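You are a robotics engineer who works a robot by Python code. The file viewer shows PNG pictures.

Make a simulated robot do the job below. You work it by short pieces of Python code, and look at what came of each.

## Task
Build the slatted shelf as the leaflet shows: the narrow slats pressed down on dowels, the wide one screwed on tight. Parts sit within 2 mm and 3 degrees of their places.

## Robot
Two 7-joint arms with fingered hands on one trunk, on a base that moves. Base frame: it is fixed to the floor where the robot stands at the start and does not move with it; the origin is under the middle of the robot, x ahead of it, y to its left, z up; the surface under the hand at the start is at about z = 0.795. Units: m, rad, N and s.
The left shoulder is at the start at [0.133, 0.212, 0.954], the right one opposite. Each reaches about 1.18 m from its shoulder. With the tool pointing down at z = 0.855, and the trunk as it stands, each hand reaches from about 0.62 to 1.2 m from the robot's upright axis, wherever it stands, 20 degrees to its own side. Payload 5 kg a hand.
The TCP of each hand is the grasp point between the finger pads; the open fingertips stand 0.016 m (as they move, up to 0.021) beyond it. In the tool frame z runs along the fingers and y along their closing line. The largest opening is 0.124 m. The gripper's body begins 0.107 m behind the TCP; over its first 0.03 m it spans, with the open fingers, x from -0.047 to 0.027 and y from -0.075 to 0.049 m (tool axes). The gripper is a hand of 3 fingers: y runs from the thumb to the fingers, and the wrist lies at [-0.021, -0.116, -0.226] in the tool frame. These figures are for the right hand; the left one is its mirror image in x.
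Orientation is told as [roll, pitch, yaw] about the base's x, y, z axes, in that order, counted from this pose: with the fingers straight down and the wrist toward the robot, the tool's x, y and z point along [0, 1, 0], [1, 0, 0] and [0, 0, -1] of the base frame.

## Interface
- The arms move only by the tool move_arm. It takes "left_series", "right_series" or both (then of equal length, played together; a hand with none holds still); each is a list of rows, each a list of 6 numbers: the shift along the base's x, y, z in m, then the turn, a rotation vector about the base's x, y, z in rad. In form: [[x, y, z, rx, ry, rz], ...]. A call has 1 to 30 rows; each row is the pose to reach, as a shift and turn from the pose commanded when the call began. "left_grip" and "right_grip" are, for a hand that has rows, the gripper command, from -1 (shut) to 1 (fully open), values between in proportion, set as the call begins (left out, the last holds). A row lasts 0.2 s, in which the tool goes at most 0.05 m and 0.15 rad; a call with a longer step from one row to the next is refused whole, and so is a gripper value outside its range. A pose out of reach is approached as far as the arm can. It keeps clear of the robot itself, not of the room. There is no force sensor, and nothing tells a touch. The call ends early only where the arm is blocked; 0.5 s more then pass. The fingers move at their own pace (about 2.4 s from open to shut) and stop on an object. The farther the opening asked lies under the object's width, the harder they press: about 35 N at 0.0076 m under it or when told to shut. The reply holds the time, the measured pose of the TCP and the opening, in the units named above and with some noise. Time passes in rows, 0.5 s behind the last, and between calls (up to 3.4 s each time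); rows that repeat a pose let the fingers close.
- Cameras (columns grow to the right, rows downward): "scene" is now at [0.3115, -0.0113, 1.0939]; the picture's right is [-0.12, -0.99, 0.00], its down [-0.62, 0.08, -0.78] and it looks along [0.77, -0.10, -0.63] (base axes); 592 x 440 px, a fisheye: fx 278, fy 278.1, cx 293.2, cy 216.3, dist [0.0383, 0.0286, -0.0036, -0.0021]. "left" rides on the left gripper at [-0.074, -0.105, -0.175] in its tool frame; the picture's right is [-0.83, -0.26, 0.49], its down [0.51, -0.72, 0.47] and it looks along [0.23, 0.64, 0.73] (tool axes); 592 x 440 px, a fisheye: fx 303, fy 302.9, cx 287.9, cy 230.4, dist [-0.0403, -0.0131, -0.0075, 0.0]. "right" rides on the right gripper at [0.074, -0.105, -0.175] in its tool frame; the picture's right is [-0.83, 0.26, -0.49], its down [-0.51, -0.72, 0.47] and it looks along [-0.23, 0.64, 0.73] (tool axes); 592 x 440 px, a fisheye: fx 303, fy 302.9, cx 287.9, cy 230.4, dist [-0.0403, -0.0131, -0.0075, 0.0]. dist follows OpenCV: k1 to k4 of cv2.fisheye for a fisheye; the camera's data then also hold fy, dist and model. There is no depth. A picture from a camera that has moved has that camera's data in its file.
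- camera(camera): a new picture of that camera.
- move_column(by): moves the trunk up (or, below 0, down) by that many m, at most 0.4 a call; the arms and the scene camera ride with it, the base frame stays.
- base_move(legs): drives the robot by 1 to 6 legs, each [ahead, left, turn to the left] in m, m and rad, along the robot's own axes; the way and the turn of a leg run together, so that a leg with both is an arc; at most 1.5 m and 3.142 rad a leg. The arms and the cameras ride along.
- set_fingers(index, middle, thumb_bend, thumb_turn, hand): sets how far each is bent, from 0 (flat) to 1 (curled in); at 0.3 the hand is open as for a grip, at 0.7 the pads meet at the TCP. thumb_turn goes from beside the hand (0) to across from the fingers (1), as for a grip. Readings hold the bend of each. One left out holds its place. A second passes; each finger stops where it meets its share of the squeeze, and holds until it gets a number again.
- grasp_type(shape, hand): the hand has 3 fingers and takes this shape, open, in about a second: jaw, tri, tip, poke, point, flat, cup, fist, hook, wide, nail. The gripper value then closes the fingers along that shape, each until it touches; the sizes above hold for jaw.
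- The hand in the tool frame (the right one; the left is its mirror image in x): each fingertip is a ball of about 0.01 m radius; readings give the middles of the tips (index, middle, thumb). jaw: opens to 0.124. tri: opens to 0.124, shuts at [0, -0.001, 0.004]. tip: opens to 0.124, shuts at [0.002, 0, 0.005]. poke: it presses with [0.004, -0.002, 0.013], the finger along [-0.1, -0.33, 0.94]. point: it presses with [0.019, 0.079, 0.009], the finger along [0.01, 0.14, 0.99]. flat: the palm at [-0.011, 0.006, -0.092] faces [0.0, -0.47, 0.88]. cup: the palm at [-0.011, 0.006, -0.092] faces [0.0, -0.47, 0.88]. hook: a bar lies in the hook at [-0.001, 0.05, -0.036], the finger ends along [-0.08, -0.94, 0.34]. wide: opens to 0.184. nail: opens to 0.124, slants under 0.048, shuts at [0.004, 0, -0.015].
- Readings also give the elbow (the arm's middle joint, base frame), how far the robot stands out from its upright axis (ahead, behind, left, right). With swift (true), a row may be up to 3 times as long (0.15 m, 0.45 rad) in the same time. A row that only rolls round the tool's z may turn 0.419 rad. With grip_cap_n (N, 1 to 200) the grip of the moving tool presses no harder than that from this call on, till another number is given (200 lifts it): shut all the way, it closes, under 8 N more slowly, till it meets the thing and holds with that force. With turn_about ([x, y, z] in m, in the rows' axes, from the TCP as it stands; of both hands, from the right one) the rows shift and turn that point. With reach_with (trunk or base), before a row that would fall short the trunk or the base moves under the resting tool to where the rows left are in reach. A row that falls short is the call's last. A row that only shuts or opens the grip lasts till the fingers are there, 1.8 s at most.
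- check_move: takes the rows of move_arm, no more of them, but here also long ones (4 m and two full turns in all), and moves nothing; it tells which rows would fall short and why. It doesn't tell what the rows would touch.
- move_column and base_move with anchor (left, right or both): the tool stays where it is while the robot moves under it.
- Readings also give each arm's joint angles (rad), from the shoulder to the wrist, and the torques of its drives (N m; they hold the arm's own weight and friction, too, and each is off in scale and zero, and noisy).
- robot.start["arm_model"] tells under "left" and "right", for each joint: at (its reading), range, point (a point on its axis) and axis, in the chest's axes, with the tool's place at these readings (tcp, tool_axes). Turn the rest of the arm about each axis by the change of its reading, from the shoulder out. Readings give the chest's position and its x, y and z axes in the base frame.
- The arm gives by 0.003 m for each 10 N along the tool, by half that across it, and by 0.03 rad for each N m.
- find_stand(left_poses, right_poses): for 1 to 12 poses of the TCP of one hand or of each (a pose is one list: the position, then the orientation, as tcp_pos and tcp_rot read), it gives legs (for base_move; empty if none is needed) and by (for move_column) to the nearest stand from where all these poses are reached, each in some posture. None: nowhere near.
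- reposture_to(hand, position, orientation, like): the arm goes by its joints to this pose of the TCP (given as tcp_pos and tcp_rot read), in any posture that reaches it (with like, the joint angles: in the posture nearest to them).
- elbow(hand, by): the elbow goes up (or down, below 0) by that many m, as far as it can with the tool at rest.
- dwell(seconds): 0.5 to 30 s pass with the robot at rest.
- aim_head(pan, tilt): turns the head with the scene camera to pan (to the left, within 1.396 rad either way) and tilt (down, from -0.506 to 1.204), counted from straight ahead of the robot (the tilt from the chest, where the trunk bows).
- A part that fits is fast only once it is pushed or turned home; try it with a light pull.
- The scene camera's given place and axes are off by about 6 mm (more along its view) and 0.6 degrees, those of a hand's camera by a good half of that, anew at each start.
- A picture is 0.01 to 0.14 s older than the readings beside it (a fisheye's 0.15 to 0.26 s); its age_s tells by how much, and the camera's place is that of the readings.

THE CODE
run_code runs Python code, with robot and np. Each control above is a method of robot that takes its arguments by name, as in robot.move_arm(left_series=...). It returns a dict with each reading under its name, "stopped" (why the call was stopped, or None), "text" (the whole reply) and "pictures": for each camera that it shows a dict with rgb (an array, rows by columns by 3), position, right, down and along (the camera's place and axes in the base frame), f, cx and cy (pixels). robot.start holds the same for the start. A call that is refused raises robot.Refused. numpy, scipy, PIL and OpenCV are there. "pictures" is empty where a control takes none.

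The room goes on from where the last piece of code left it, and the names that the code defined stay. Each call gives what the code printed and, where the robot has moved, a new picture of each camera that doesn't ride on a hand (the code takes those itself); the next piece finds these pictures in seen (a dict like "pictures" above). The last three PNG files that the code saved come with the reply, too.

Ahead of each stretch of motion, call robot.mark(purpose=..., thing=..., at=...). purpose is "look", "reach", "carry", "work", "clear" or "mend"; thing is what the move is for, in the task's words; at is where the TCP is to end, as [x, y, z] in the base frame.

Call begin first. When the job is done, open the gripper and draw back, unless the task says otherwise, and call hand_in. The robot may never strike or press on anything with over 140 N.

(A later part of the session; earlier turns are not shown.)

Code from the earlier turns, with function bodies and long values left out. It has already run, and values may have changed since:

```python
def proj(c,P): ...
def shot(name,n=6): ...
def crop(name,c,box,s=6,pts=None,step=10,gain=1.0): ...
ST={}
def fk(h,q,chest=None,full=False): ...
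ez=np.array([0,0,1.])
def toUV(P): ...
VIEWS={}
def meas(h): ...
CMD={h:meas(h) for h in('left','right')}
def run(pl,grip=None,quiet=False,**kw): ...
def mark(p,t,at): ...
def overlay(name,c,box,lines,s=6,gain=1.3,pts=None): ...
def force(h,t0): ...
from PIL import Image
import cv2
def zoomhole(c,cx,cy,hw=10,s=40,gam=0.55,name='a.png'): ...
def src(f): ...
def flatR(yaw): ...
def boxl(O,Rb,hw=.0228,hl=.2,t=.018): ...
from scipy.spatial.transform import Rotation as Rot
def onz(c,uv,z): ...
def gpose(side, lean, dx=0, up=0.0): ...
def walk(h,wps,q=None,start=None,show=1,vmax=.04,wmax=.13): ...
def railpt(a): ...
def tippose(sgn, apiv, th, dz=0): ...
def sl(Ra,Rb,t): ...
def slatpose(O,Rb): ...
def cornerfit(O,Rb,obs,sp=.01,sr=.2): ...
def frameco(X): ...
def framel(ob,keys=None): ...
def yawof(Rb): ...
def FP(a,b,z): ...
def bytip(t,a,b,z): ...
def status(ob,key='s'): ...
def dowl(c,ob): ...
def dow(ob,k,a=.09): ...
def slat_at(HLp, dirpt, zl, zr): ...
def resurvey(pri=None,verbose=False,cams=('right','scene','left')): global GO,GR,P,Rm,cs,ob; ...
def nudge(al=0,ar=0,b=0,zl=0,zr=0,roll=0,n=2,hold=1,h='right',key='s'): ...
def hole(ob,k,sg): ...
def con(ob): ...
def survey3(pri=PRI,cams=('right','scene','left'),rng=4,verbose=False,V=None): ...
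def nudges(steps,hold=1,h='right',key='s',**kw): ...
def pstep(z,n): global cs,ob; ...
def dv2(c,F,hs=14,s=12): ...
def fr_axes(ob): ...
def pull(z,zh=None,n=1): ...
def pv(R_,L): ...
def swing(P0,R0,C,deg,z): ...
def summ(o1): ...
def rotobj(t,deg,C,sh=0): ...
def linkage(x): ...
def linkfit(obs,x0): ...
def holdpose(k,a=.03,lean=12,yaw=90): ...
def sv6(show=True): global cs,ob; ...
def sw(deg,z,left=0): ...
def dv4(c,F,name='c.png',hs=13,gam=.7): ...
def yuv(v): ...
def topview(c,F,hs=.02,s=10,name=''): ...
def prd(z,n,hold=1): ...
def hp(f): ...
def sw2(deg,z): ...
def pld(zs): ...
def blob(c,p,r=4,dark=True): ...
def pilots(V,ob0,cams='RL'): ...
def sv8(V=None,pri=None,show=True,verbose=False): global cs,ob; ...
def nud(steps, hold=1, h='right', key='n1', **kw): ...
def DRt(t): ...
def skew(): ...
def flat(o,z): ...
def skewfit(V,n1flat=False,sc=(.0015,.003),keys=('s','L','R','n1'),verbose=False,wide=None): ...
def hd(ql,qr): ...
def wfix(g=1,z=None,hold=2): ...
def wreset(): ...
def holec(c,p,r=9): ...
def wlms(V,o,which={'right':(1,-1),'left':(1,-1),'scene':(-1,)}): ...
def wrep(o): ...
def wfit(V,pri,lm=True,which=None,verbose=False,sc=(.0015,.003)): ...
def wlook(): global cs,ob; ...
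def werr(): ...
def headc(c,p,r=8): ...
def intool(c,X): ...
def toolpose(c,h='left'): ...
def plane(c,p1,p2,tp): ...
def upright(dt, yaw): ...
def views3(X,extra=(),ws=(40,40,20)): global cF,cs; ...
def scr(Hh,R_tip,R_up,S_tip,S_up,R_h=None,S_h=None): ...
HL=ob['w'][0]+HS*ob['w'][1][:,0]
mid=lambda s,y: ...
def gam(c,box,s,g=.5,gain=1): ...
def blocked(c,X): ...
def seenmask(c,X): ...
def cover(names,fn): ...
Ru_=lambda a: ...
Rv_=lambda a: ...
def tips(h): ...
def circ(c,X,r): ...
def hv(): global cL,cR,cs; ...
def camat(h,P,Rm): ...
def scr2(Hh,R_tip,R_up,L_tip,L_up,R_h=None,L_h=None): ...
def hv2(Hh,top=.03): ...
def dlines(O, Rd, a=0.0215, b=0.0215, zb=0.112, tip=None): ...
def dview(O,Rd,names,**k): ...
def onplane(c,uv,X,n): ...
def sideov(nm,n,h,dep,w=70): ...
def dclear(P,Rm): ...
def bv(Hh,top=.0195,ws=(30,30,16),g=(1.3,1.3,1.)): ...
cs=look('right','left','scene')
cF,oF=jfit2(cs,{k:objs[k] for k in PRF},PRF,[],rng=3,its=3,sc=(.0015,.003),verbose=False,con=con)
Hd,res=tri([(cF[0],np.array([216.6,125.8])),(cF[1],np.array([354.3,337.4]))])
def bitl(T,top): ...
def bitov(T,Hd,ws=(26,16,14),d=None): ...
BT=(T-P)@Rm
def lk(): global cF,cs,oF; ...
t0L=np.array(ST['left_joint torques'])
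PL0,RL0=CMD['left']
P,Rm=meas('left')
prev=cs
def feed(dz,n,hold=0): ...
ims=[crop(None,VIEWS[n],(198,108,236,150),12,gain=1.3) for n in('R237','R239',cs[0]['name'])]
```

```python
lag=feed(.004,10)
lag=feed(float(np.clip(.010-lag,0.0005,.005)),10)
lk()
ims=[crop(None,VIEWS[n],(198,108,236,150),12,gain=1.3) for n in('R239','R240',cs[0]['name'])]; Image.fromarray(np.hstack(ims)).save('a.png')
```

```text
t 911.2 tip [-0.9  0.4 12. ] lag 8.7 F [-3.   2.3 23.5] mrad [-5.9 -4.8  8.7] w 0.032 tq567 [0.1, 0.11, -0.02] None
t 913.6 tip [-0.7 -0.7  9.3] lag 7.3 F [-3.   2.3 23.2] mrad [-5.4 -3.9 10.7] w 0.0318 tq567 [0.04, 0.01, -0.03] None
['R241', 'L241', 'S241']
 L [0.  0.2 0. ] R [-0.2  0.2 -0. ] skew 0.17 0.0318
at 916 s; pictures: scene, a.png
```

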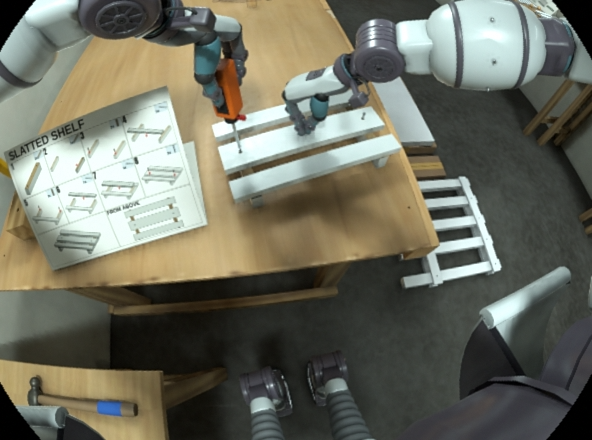

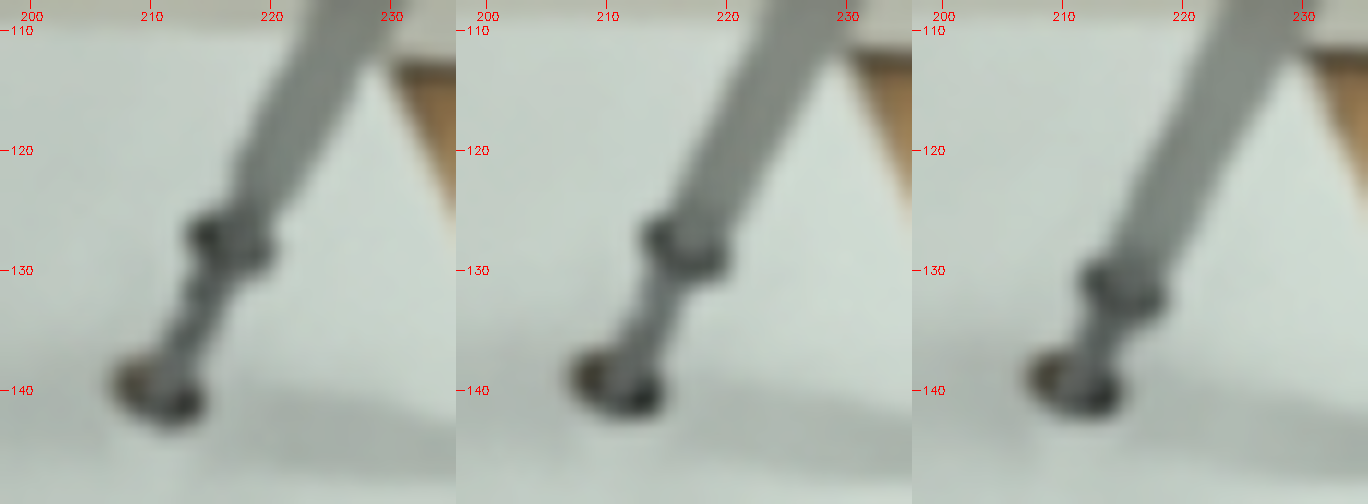

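```python
def tipz(): P,Rm=meas('left'); return (P+Rm@BT)[2]-.8529
lag=feed(.0045,12)
for i in range(3):
    if tipz()<.001: break
    lag=feed(float(np.clip(.011-lag,0.0005,.0045)),12)
lk()
ims=[crop(None,VIEWS[n],(198,108,236,150),12,gain=1.3) for n in('R240','R241',cs[0]['name'])]; Image.fromarray(np.hstack(ims)).save('a.png')
crop('b.png',cF[0],(170,0,330,160),6,gain=1.2);
```

```text
t 919.9 tip [-0.3  0.1  6.2] lag 8.7 F [-3.5  2.9 29.1] mrad [-5.5 -6.2 12.7] w 0.0324 tq567 [0.23, -0.12, -0.16] None
t 922.5 tip [0.5 0.9 3.9] lag 8.7 F [-3.9  3.2 29. ] mrad [-3.6 -2.6 13.7] w 0.0325 tq567 [0.08, -0.05, -0.17] None
t 925.1 tip [-0.3  0.4  2.1] lag 9.2 F [-3.6  3.6 29.5] mrad [-2.7 -0.8 13.7] w 0.0327 tq567 [0.21, 0.01, -0.19] None
t 927.7 tip [0.2 0.1 1.2] lag 10.1 F [-3.7  3.9 30.2] mrad [-2.7 -0.8 13.7] w 0.0327 tq567 [0.17, -0.11, -0.18] None
['R242', 'L242', 'S242']
 L [0.  0.3 0. ] R [-0.3  0.3 -0. ] skew 0.14 0.0327
at 930 s; pictures: scene, a.png, b.png
```

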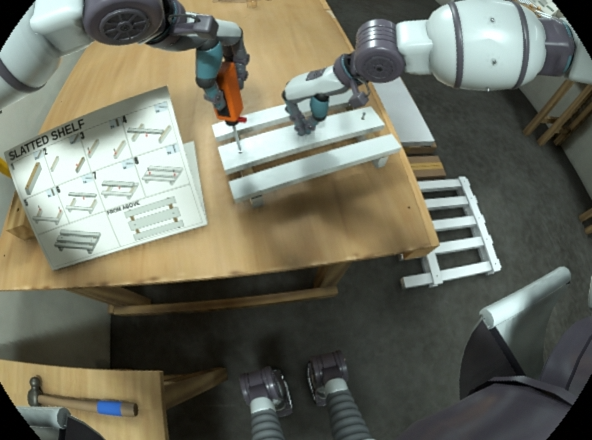

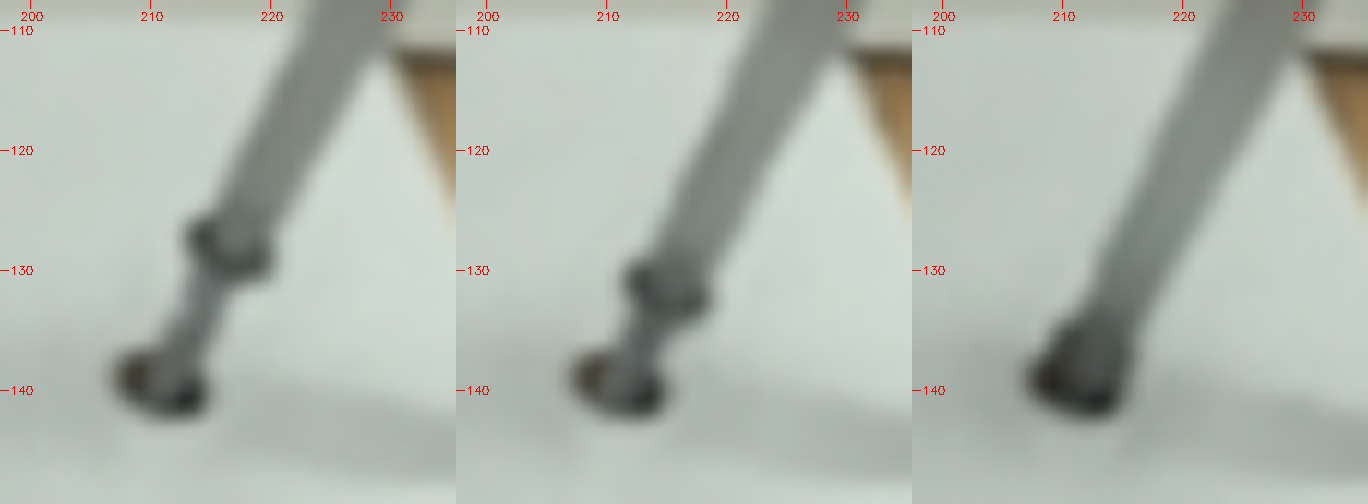

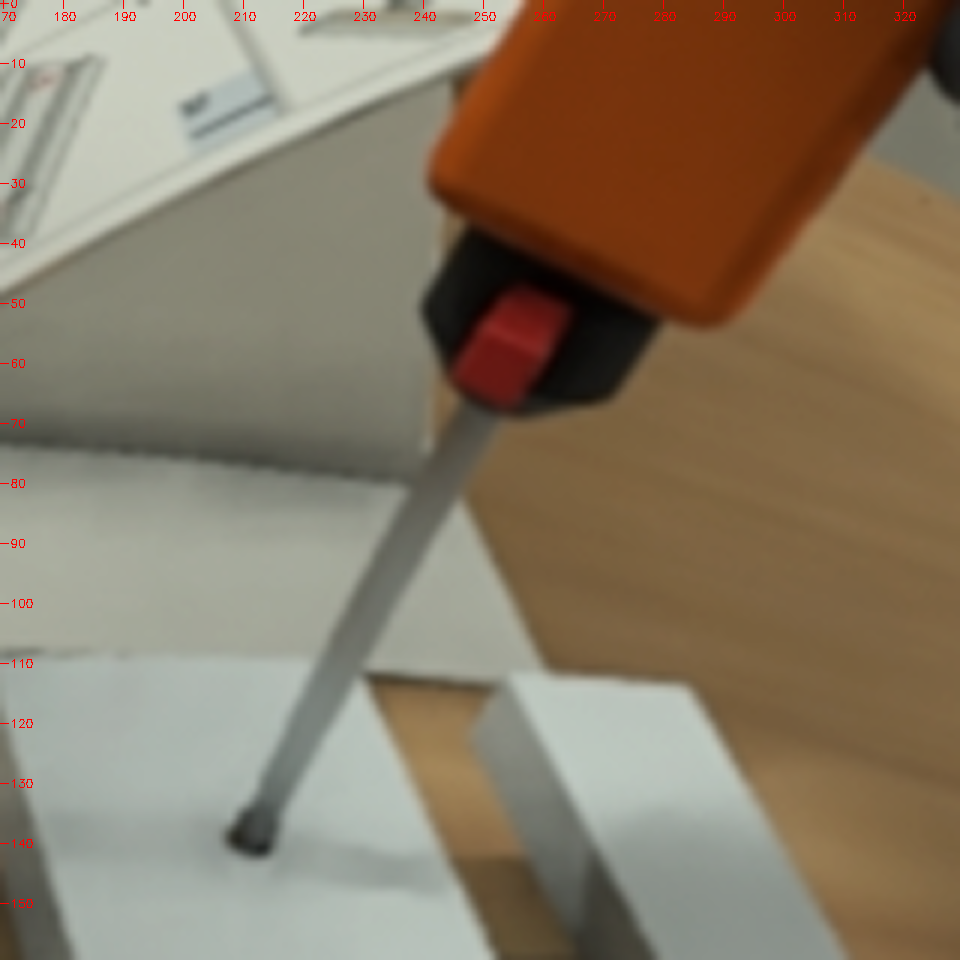

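```python
prev=cs; lk(); print(toUV(np.array(cs[1]['position'])-np.array(prev[1]['position']))*1e3)
ims=[crop(None,VIEWS[n],(200,118,230,148),16,gain=1.6) for n in('R241','R242',cs[0]['name'])]; Image.fromarray(np.hstack(ims)).save('a.png')
ims=[crop(None,VIEWS[n],(230,210,370,370),4,gain=1.3) for n in('L237','L240',cs[1]['name'])]; Image.fromarray(np.hstack(ims)).save('b.png')
crop('c.png',cs[2],(200,50,270,165),8,gain=1.1);
```

```text
['R243', 'L243', 'S243']
 L [0.  0.3 0. ] R [-0.3  0.3 -0. ] skew 0.12 0.0327
[ 0.      0.     -0.1125]
at 930 s; pictures: a.png, b.png, c.png
```

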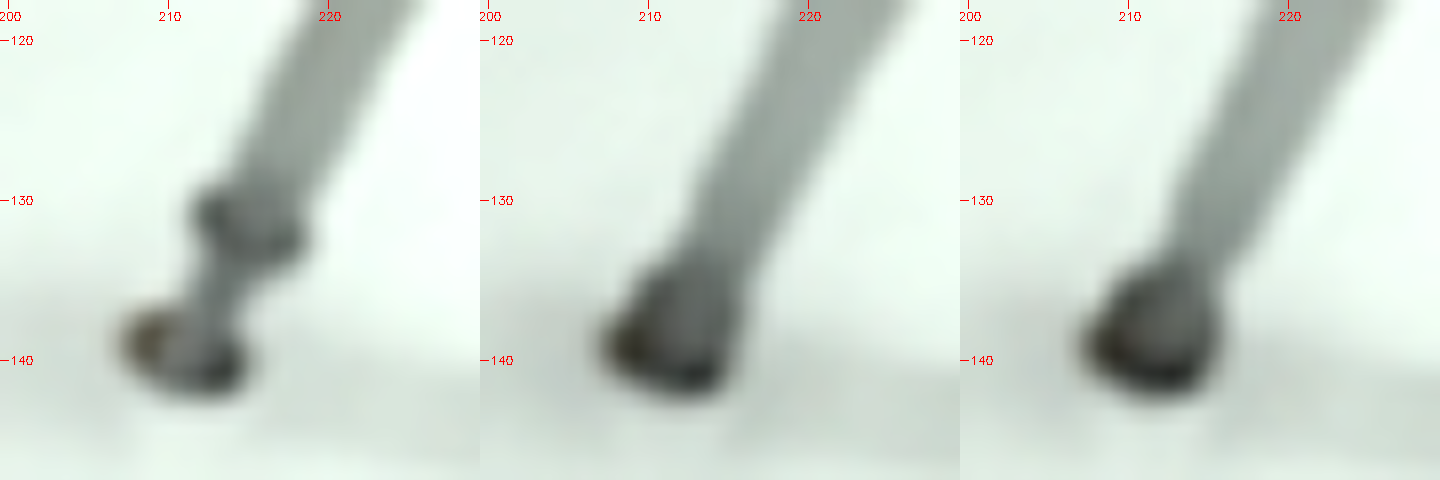

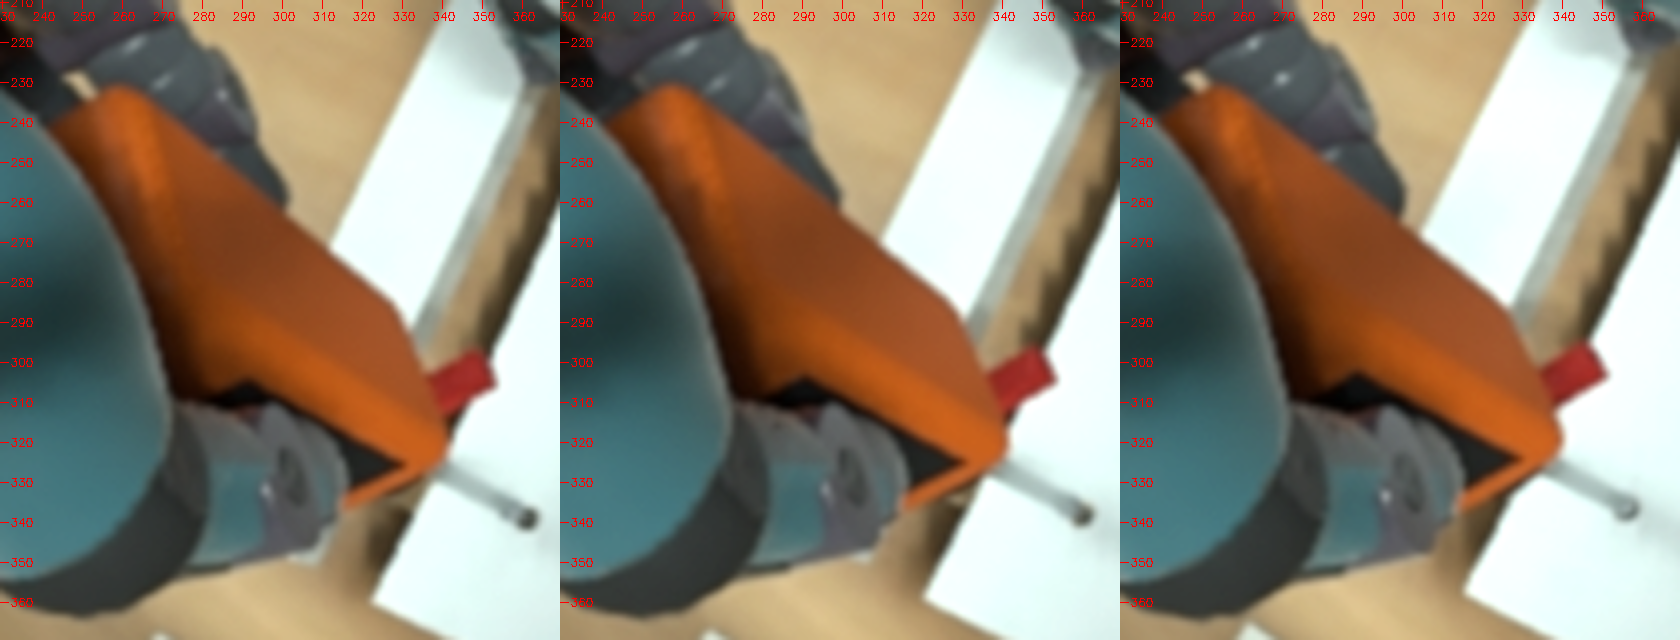

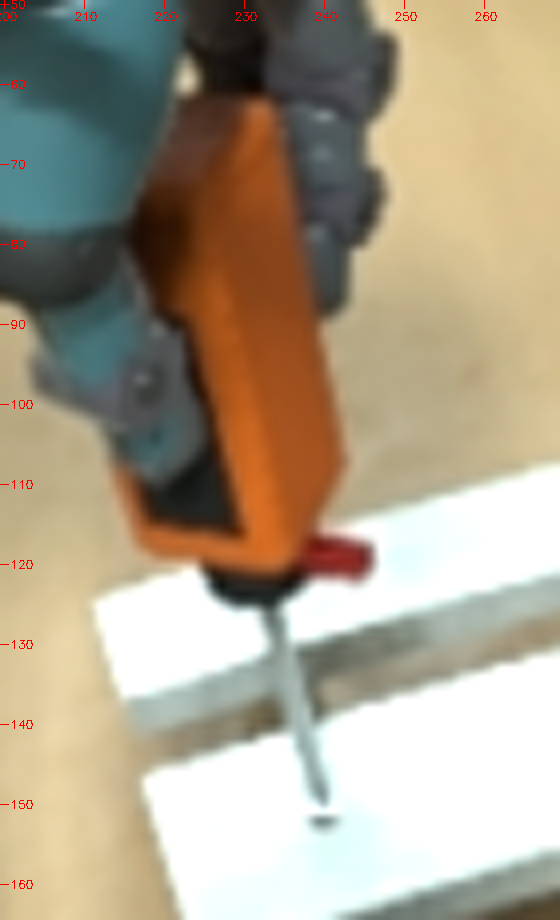

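```python
lag=feed(.0015,12); print(ST['left_fingertips'])
lk()
ims=[crop(None,VIEWS[n],(200,118,230,148),16,gain=1.6) for n in('R242','R243',cs[0]['name'])]; Image.fromarray(np.hstack(ims)).save('a.png')
ims=[crop(None,VIEWS[n],(230,210,370,370),4,gain=1.3) for n in('L237','L243',cs[1]['name'])]; Image.fromarray(np.hstack(ims)).save('b.png')
```

```text
t 932.2 tip [-1.4  0.7  0.4] lag 10.8 F [-3.5  3.1 29.1] mrad [-3.6 -2.6 13.7] w 0.0323 tq567 [0.09, -0.07, -0.16] None
[[-0.0092, 0.0278, 0.0054], [0.0163, 0.0254, 0.0043], [-0.0055, -0.0288, 0.0039]]
['R244', 'L244', 'S244']
 L [0.  0.3 0. ] R [-0.3  0.3 -0. ] skew 0.10 0.0323
at 932 s; pictures: scene, a.png, b.png
```

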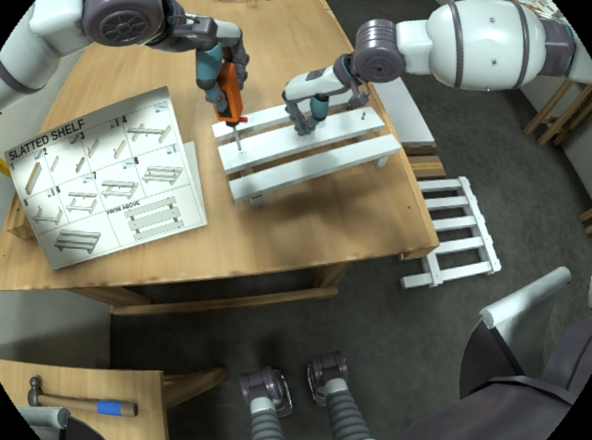

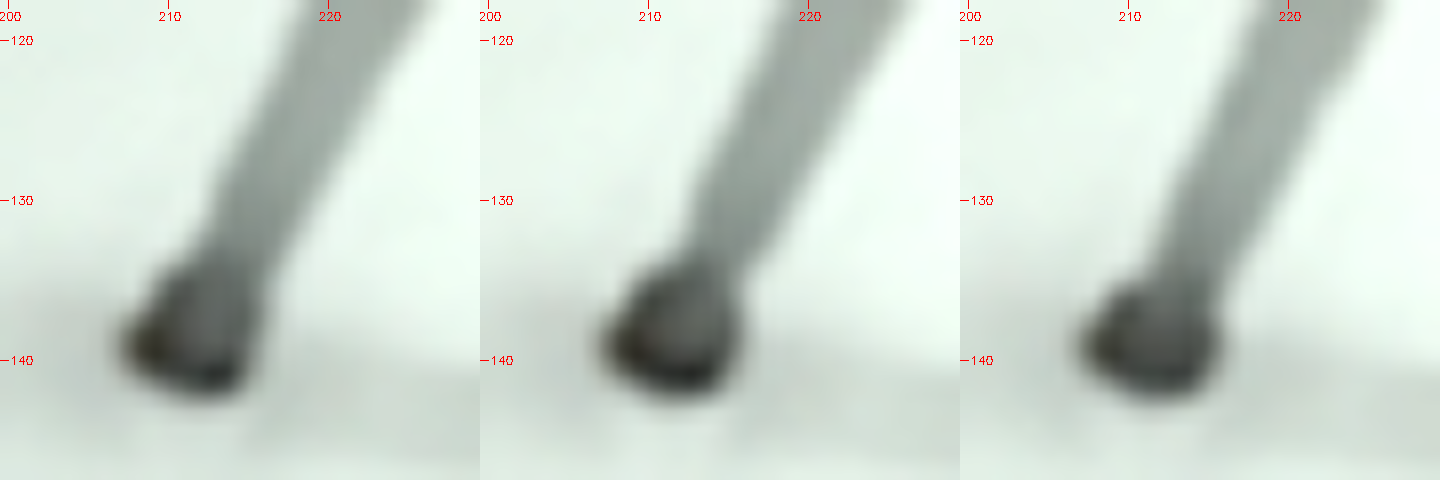

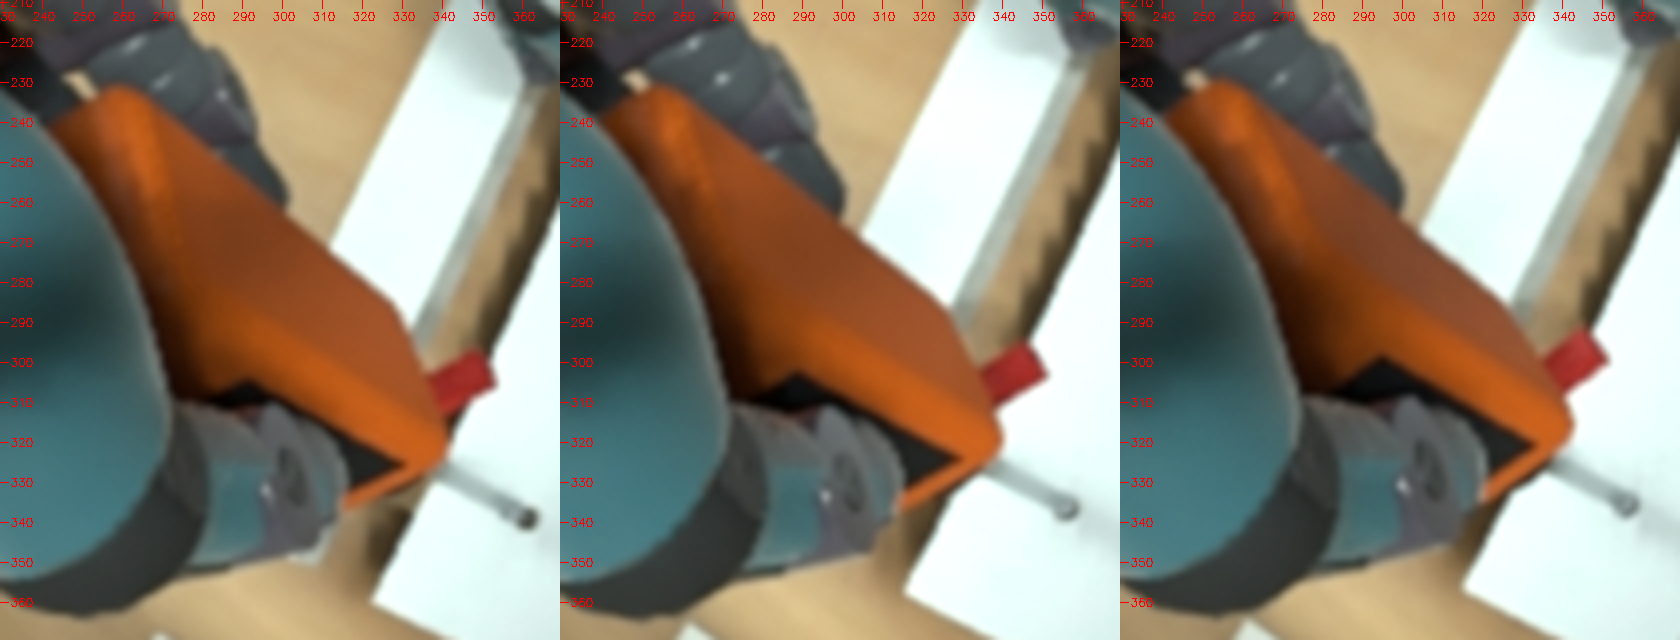

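```python
def big(cam,n=24):
    c=shot(cam,n); c['cam']=cam; return c
def ringov(c,H0,hs,w=11,s=20,gain=1.8,r=.0035):
    m=proj(c,H0[None])[0].round().astype(int); ims=[]
    tt=np.array([[np.cos(t),np.sin(t),0] for t in np.linspace(0,6.3,30)])
    for h in hs: ims.append(overlay(None,c,(m[0]-w,m[1]-w-3,m[0]+w,m[1]+w-3),[H0+.004*tt]+([H0+ez*h+r*tt] if h is not None else []),s=s,gain=gain))
    return np.hstack(ims)
c=cF[0]; 
# the hole's middle, from the picture in which the head was still far up (the right camera has not moved since)
c240=dict(c); c240['rgb']=VIEWS['R240']['rgb']
H0=onz(c,(210.9,139.4),.8529); print(toUV(H0-HL)*1e3)
Image.fromarray(np.vstack([np.hstack([ringov(c240,H0,[None]),ringov(c,H0,[None,0.])]),ringov(c,H0,[.001,.002,.003])])).save('a.png')
crop('b.png',cs[2],(215,105,255,160),16,gain=1.6);
crop('c.png',cs[1],(340,322,370,350),28,gain=1.1);
```

```text
[-0.117   0.5523 -0.0246]
at 932 s; pictures: a.png, b.png, c.png
```

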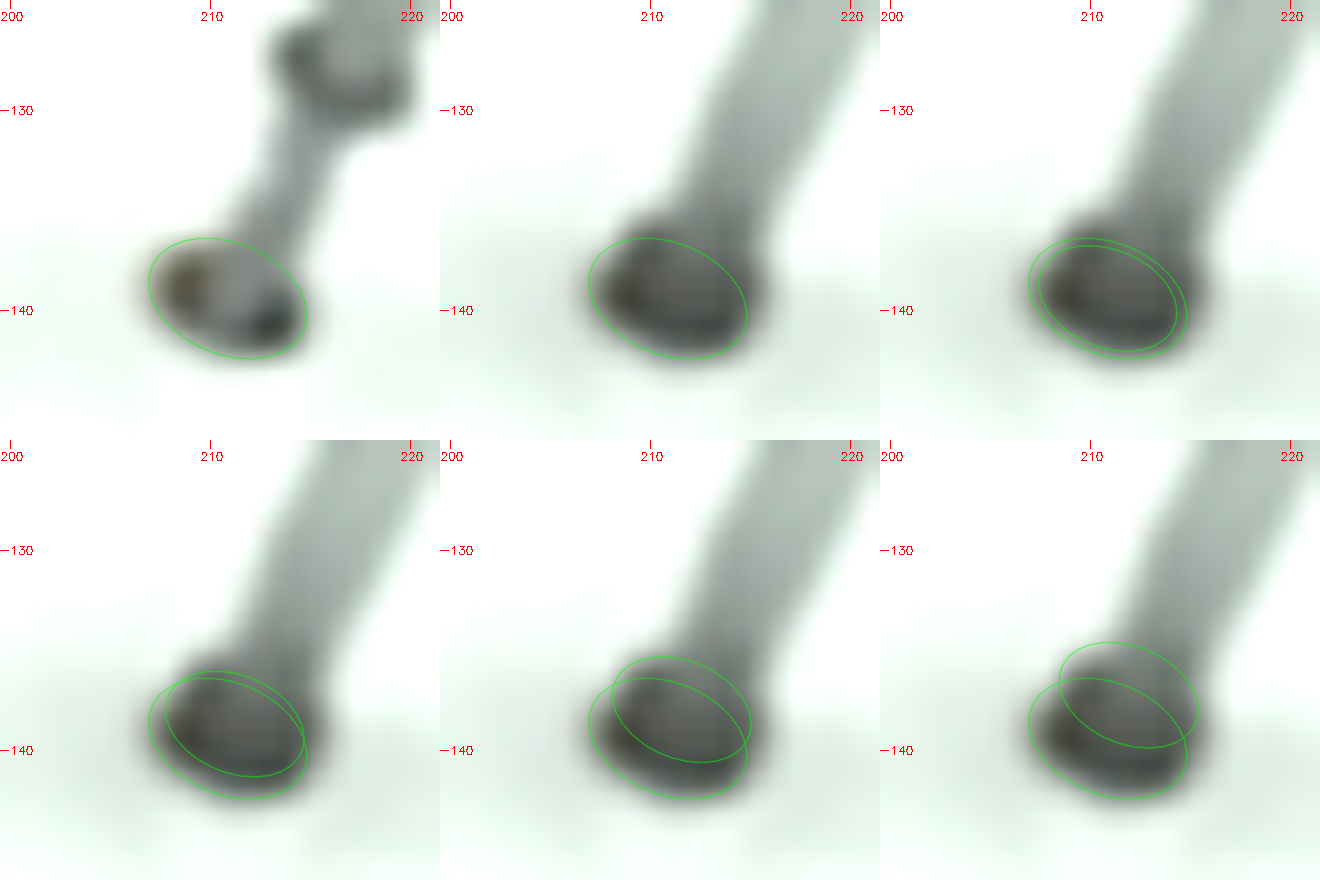

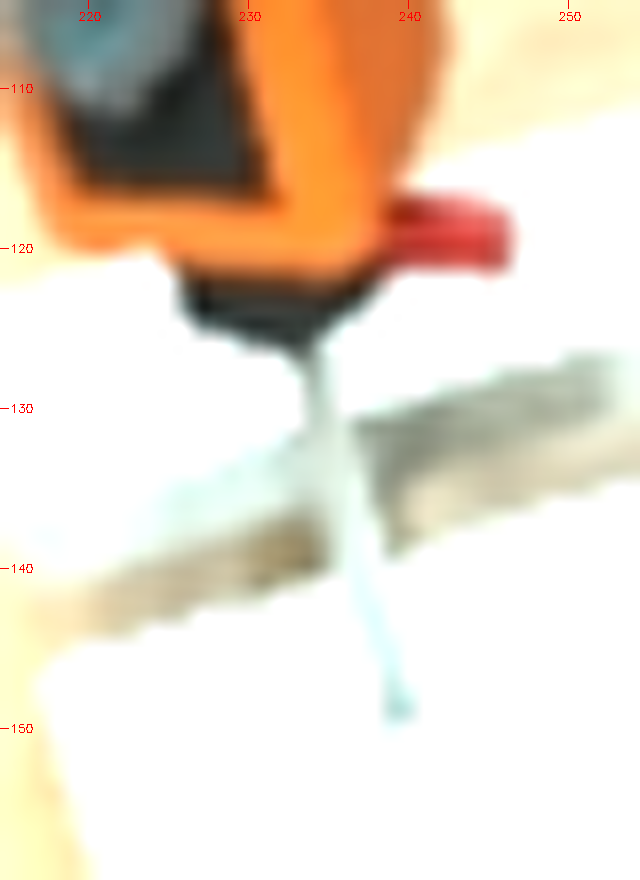

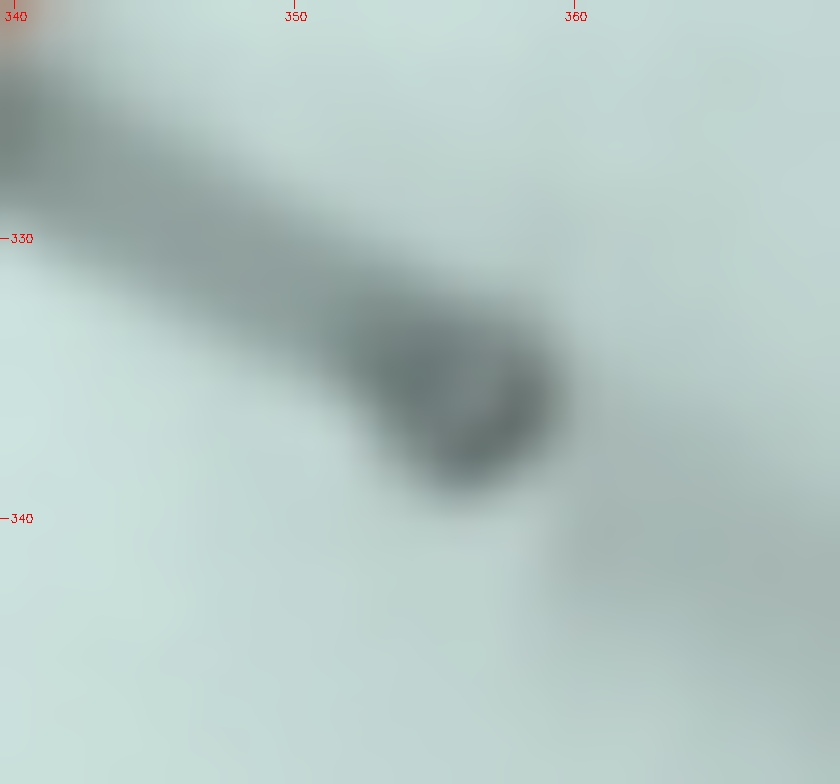

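```python
def wrench(st,t0,h='left'):
    P,Rm,pts,ax=fk(h,st[h+'_joint angles'],full=True); X=P+Rm@BT
    J=np.array([np.r_[np.cross(ax[i],X-pts[i]),ax[i][2]] for i in range(7)]); w=np.array([.5,.5,.5,.7,6,6,6])
    s=np.linalg.lstsq(J*w[:,None],-(np.array(st[h+'_joint torques'])-t0)*w,rcond=None)[0]; return np.round(toUV(s[:3]),1),round(s[3],2)
for n in range(237,245):
    st=VIEWS['L%d'%n]['st']; print(n,st['clock'],wrench(st,t0L),np.round(np.rad2deg(st['left_tcp_rot']),2),st['left_fingertips'],st['left_bend'],st['left_joint angles'][4:])
print([k for k in robot.start.keys()])
```

```text
237 898.3 (array([0., 0., 0.]), np.float64(0.0)) [ -0.11  -0.17 -49.9 ] [[-0.0095, 0.0261, 0.0051], [0.0155, 0.0275, 0.005], [-0.0013, -0.029, 0.0051]] [0.59, 0.59, 0.58, 1.0] [1.21, -1.087, 0.984]
238 899.8 (array([-2.2,  1.2, 18.3]), np.float64(0.01)) [ -0.23  -0.29 -49.73] [[-0.0095, 0.0261, 0.0051], [0.0155, 0.0275, 0.005], [-0.0022, -0.0276, 0.004]] [0.59, 0.59, 0.58, 1.0] [1.197, -1.086, 0.988]
239 899.8 (array([-2.2,  1.2, 18.3]), np.float64(0.01)) [ -0.23  -0.29 -49.73] [[-0.0095, 0.0261, 0.0051], [0.0155, 0.0275, 0.005], [-0.0022, -0.0276, 0.004]] [0.59, 0.59, 0.58, 1.0] [1.197, -1.086, 0.988]
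240 904.2 (array([-2.7,  1.9, 25.1]), np.float64(0.09)) [ -0.11  -0.23 -49.56] [[-0.0066, 0.0277, 0.0057], [0.0151, 0.0268, 0.0048], [-0.0002, -0.0278, 0.0027]] [0.59, 0.59, 0.58, 1.0] [1.196, -1.075, 0.998]
241 913.6 (array([-2. ,  1.3, 23.6]), np.float64(0.22)) [ -0.17  -0.34 -49.39] [[-0.0066, 0.0277, 0.0057], [0.0151, 0.0268, 0.0048], [0.0005, -0.0286, 0.0046]] [0.59, 0.59, 0.58, 1.0] [1.182, -1.077, 1.007]
242 927.7 (array([-3.2,  2.2, 31.4]), np.float64(0.38)) [ -0.11  -0.11 -49.22] [[-0.0089, 0.0269, 0.0051], [0.0157, 0.0263, 0.0045], [0.0003, -0.0288, 0.0028]] [0.58, 0.59, 0.58, 1.0] [1.162, -1.079, 1.018]
243 927.7 (array([-3.2,  2.2, 31.4]), np.float64(0.38)) [ -0.11  -0.11 -49.22] [[-0.0089, 0.0269, 0.0051], [0.0157, 0.0263, 0.0045], [0.0003, -0.0288, 0.0028]] [0.58, 0.59, 0.58, 1.0] [1.162, -1.079, 1.018]
244 932.2 (array([-3.3,  2.2, 30.7]), np.float64(0.35)) [ -0.11  -0.23 -49.22] [[-0.0092, 0.0278, 0.0054], [0.0163, 0.0254, 0.0043], [-0.0055, -0.0288, 0.0039]] [0.58, 0.61, 0.58, 0.99] [1.157, -1.079, 1.019]
['stopped', 'text', 'clock', 'left_tcp_pos', 'left_tcp_rot', 'left_width', 'left_shape', 'left_bend', 'left_fingertips', 'left_joint angles', 'left_joint torques', 'left_elbow', 'right_tcp_pos', 'right_tcp_rot', 'right_width', 'right_shape', 'right_bend', 'right_fingertips', 'right_joint angles', 'right_joint torques', 'right_elbow', 'trunk travel left (down, up)', 'robot x, y, heading', 'stands out', 'chest position', 'chest axes', 'head pan, tilt', 'pictures', 'arm_model']
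at 932 s; pictures: none, as the robot has not moved
```

```python
ims=[]
for n in('R237','R238','R239','R240','R241','R242','R243','R244'):
    c=VIEWS[n]; ims.append(crop(None,c,(232,28,296,84),5,gain=2.0))
Image.fromarray(np.vstack([np.hstack(ims[:4]),np.hstack(ims[4:])])).save('a.png')
c=cF[0]
def nose(n):
    im=VIEWS[n]['rgb'].astype(float); g=im.sum(2); rr=im[...,0]-im[...,2]
    # lower edge of the black nose along columns right of the bit
    sub=g[30:90,250:285]; m=(sub<110)&(rr[30:90,250:285]<15)
    return m
for n in('R237','R238','R239','R240','R241','R242','R243','R244'):
    g=VIEWS[n]['rgb'].astype(float)[...,1]
    # walk along the projected axis, 8 mm to its right, and find where dark turns light
    zs=np.arange(.06,.13,.0001); s=np.cross(ez,HL-c['position']); s/=np.linalg.norm(s); out=[]
    for off in(-.006,-.008):
        p=proj(c,HL+zs[:,None]*ez+s*off); v=cv2.remap(g.astype(np.float32),p[:,0:1].astype(np.float32),p[:,1:2].astype(np.float32),cv2.INTER_LINEAR)[:,0]
        i=np.argmax(v<52); out.append(round(zs[i]*1e3,1))
    st=VIEWS[n]['st']; print(n,out,'tcp z %.1f'%((st['left_tcp_pos'][2]-.8529)*1e3),'cam z %.1f'%((VIEWS['L'+n[1:]]['position'][2]-.8529)*1e3))
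```

```text
R237 [np.float64(104.6), np.float64(106.6)] tcp z 190.7 cam z 364.8
R238 [np.float64(100.2), np.float64(102.2)] tcp z 186.5 cam z 359.3
R239 [np.float64(99.2), np.float64(101.3)] tcp z 186.5 cam z 359.0
R240 [np.float64(98.8), np.float64(100.7)] tcp z 184.4 cam z 355.7
R241 [np.float64(94.6), np.float64(96.6)] tcp z 178.4 cam z 351.3
R242 [np.float64(87.4), np.float64(89.4)] tcp z 170.3 cam z 344.4
R243 [np.float64(87.1), np.float64(89.1)] tcp z 170.3 cam z 344.3
R244 [np.float64(86.3), np.float64(88.7)] tcp z 169.5 cam z 343.5
at 932 s; pictures: a.png
```

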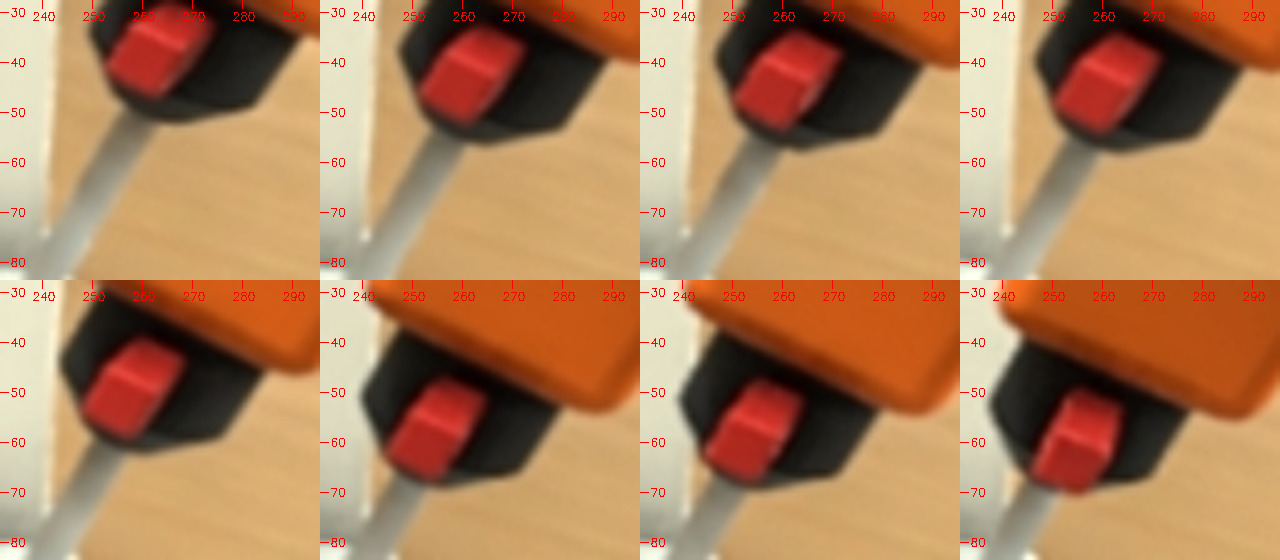

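```python
def state():
    st=VIEWS[cs[0]['name']]['st']; print(wrench(st,t0L),st['left_fingertips'],st['left_bend'])
def strips(ns):
    Image.fromarray(np.hstack([crop(None,VIEWS['R%d'%n],(200,118,230,148),16,gain=1.6) for n in ns])).save('a.png')
    Image.fromarray(np.hstack([crop(None,VIEWS['L%d'%n],(230,210,370,370),4,gain=1.3) for n in ns])).save('b.png')
    Image.fromarray(np.hstack([crop(None,VIEWS['R%d'%n],(228,28,296,84),7,gain=2.0) for n in ns])).save('c.png')
lag=feed(.0016,3,2); lk(); state(); print('cam z %.1f'%((cs[1]['position'][2]-.8529)*1e3)); strips([243,244,245])
```

```text
t 933.4 tip [ 0.8 -1.1 -0.5] lag 11.5 F [-4.8  4.1 31.5] mrad [-3.2 -1.7 17.7] w 0.0323 tq567 [0.11, -0.11, -0.21] None
['R245', 'L245', 'S245']
 L [0.  0.2 0. ] R [-0.3  0.2 -0. ] skew 0.15 0.0323
(array([-3.6,  2.4, 32.7]), np.float64(0.39)) [[-0.0092, 0.0278, 0.0054], [0.0158, 0.0235, 0.004], [-0.0055, -0.0288, 0.0039]] [0.58, 0.61, 0.58, 0.99]
cam z 340.9
at 936 s; pictures: scene, a.png, b.png, c.png
```

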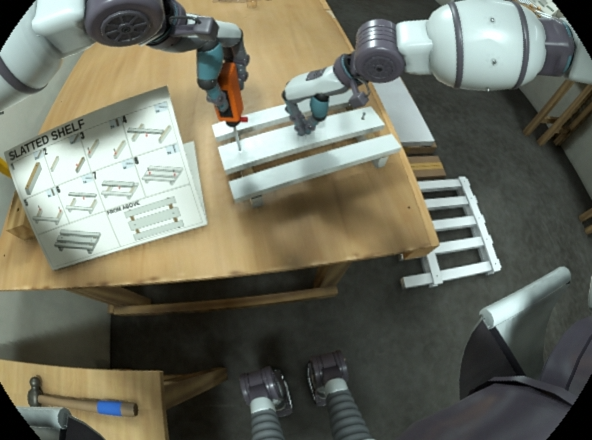

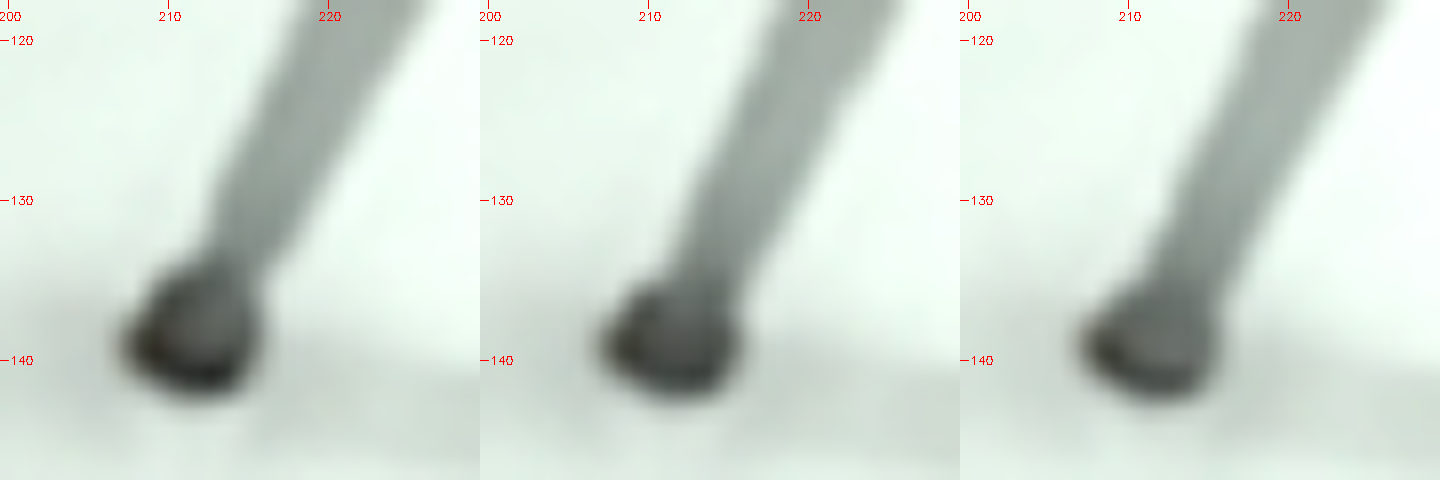

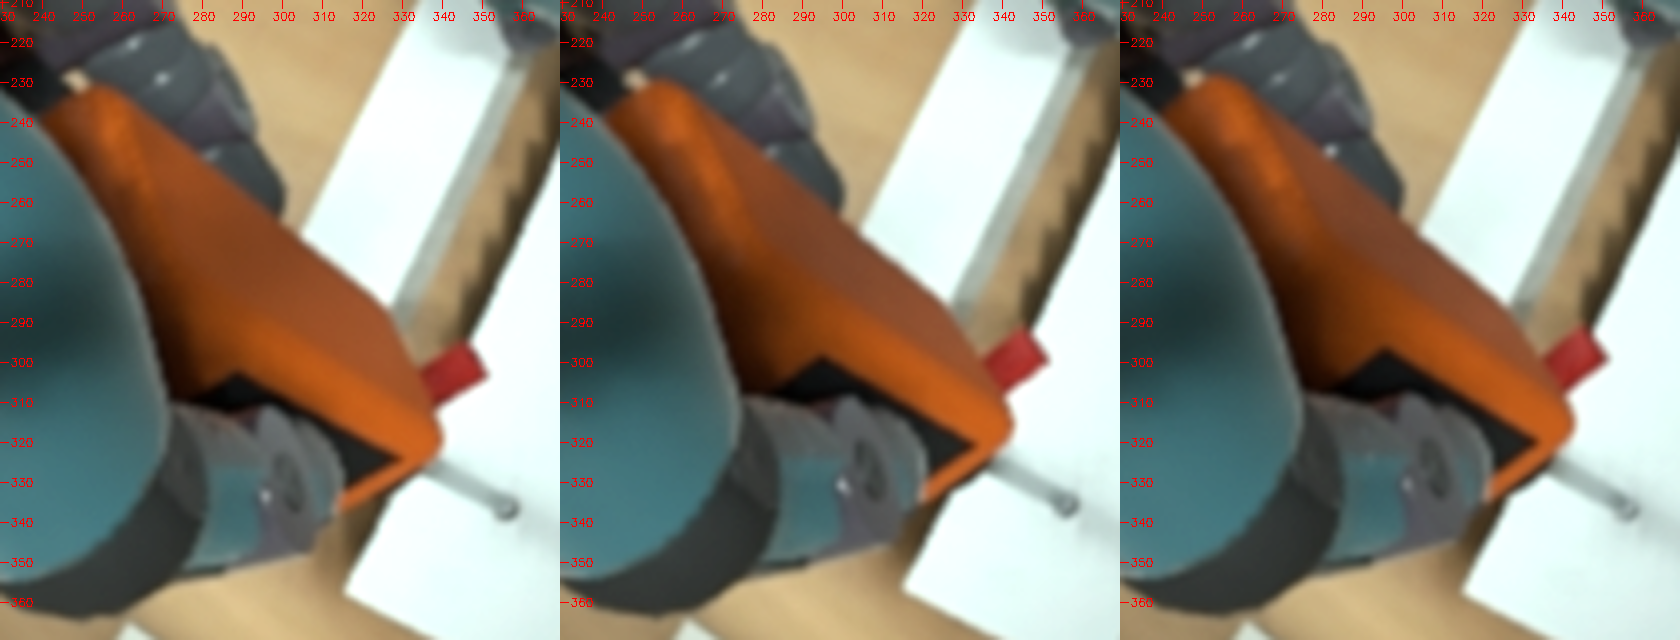

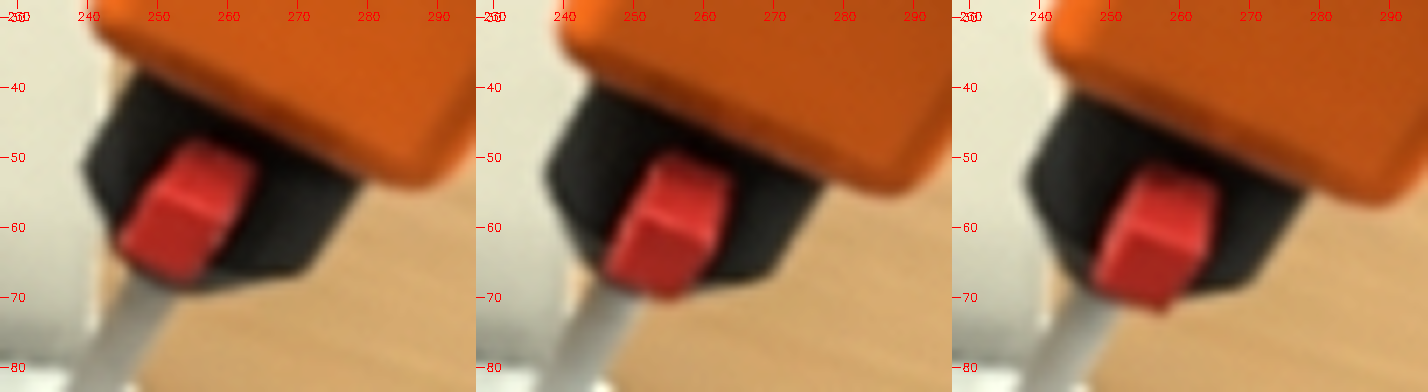

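```python
lag=feed(.002,4,4); lk(); state(); print('cam z %.1f'%((cs[1]['position'][2]-.8529)*1e3)); strips([244,245,246])
```

```text
t 937.4 tip [ 0.4  0.2 -3.3] lag 10.7 F [-4.2  3.4 34.3] mrad [-4.5 -2.2 16.7] w 0.0326 tq567 [0.32, -0.5, -0.27] None
['R246', 'L246', 'S246']
 L [0.  0.2 0. ] R [-0.4  0.3 -0. ] skew 0.16 0.0326
(array([-3.6,  2.1, 35.7]), np.float64(0.36)) [[-0.0094, 0.0288, 0.0059], [0.0158, 0.0235, 0.004], [-0.0058, -0.0291, 0.0038]] [0.58, 0.61, 0.58, 0.99]
cam z 339.5
at 939 s; pictures: scene, a.png, b.png, c.png
```

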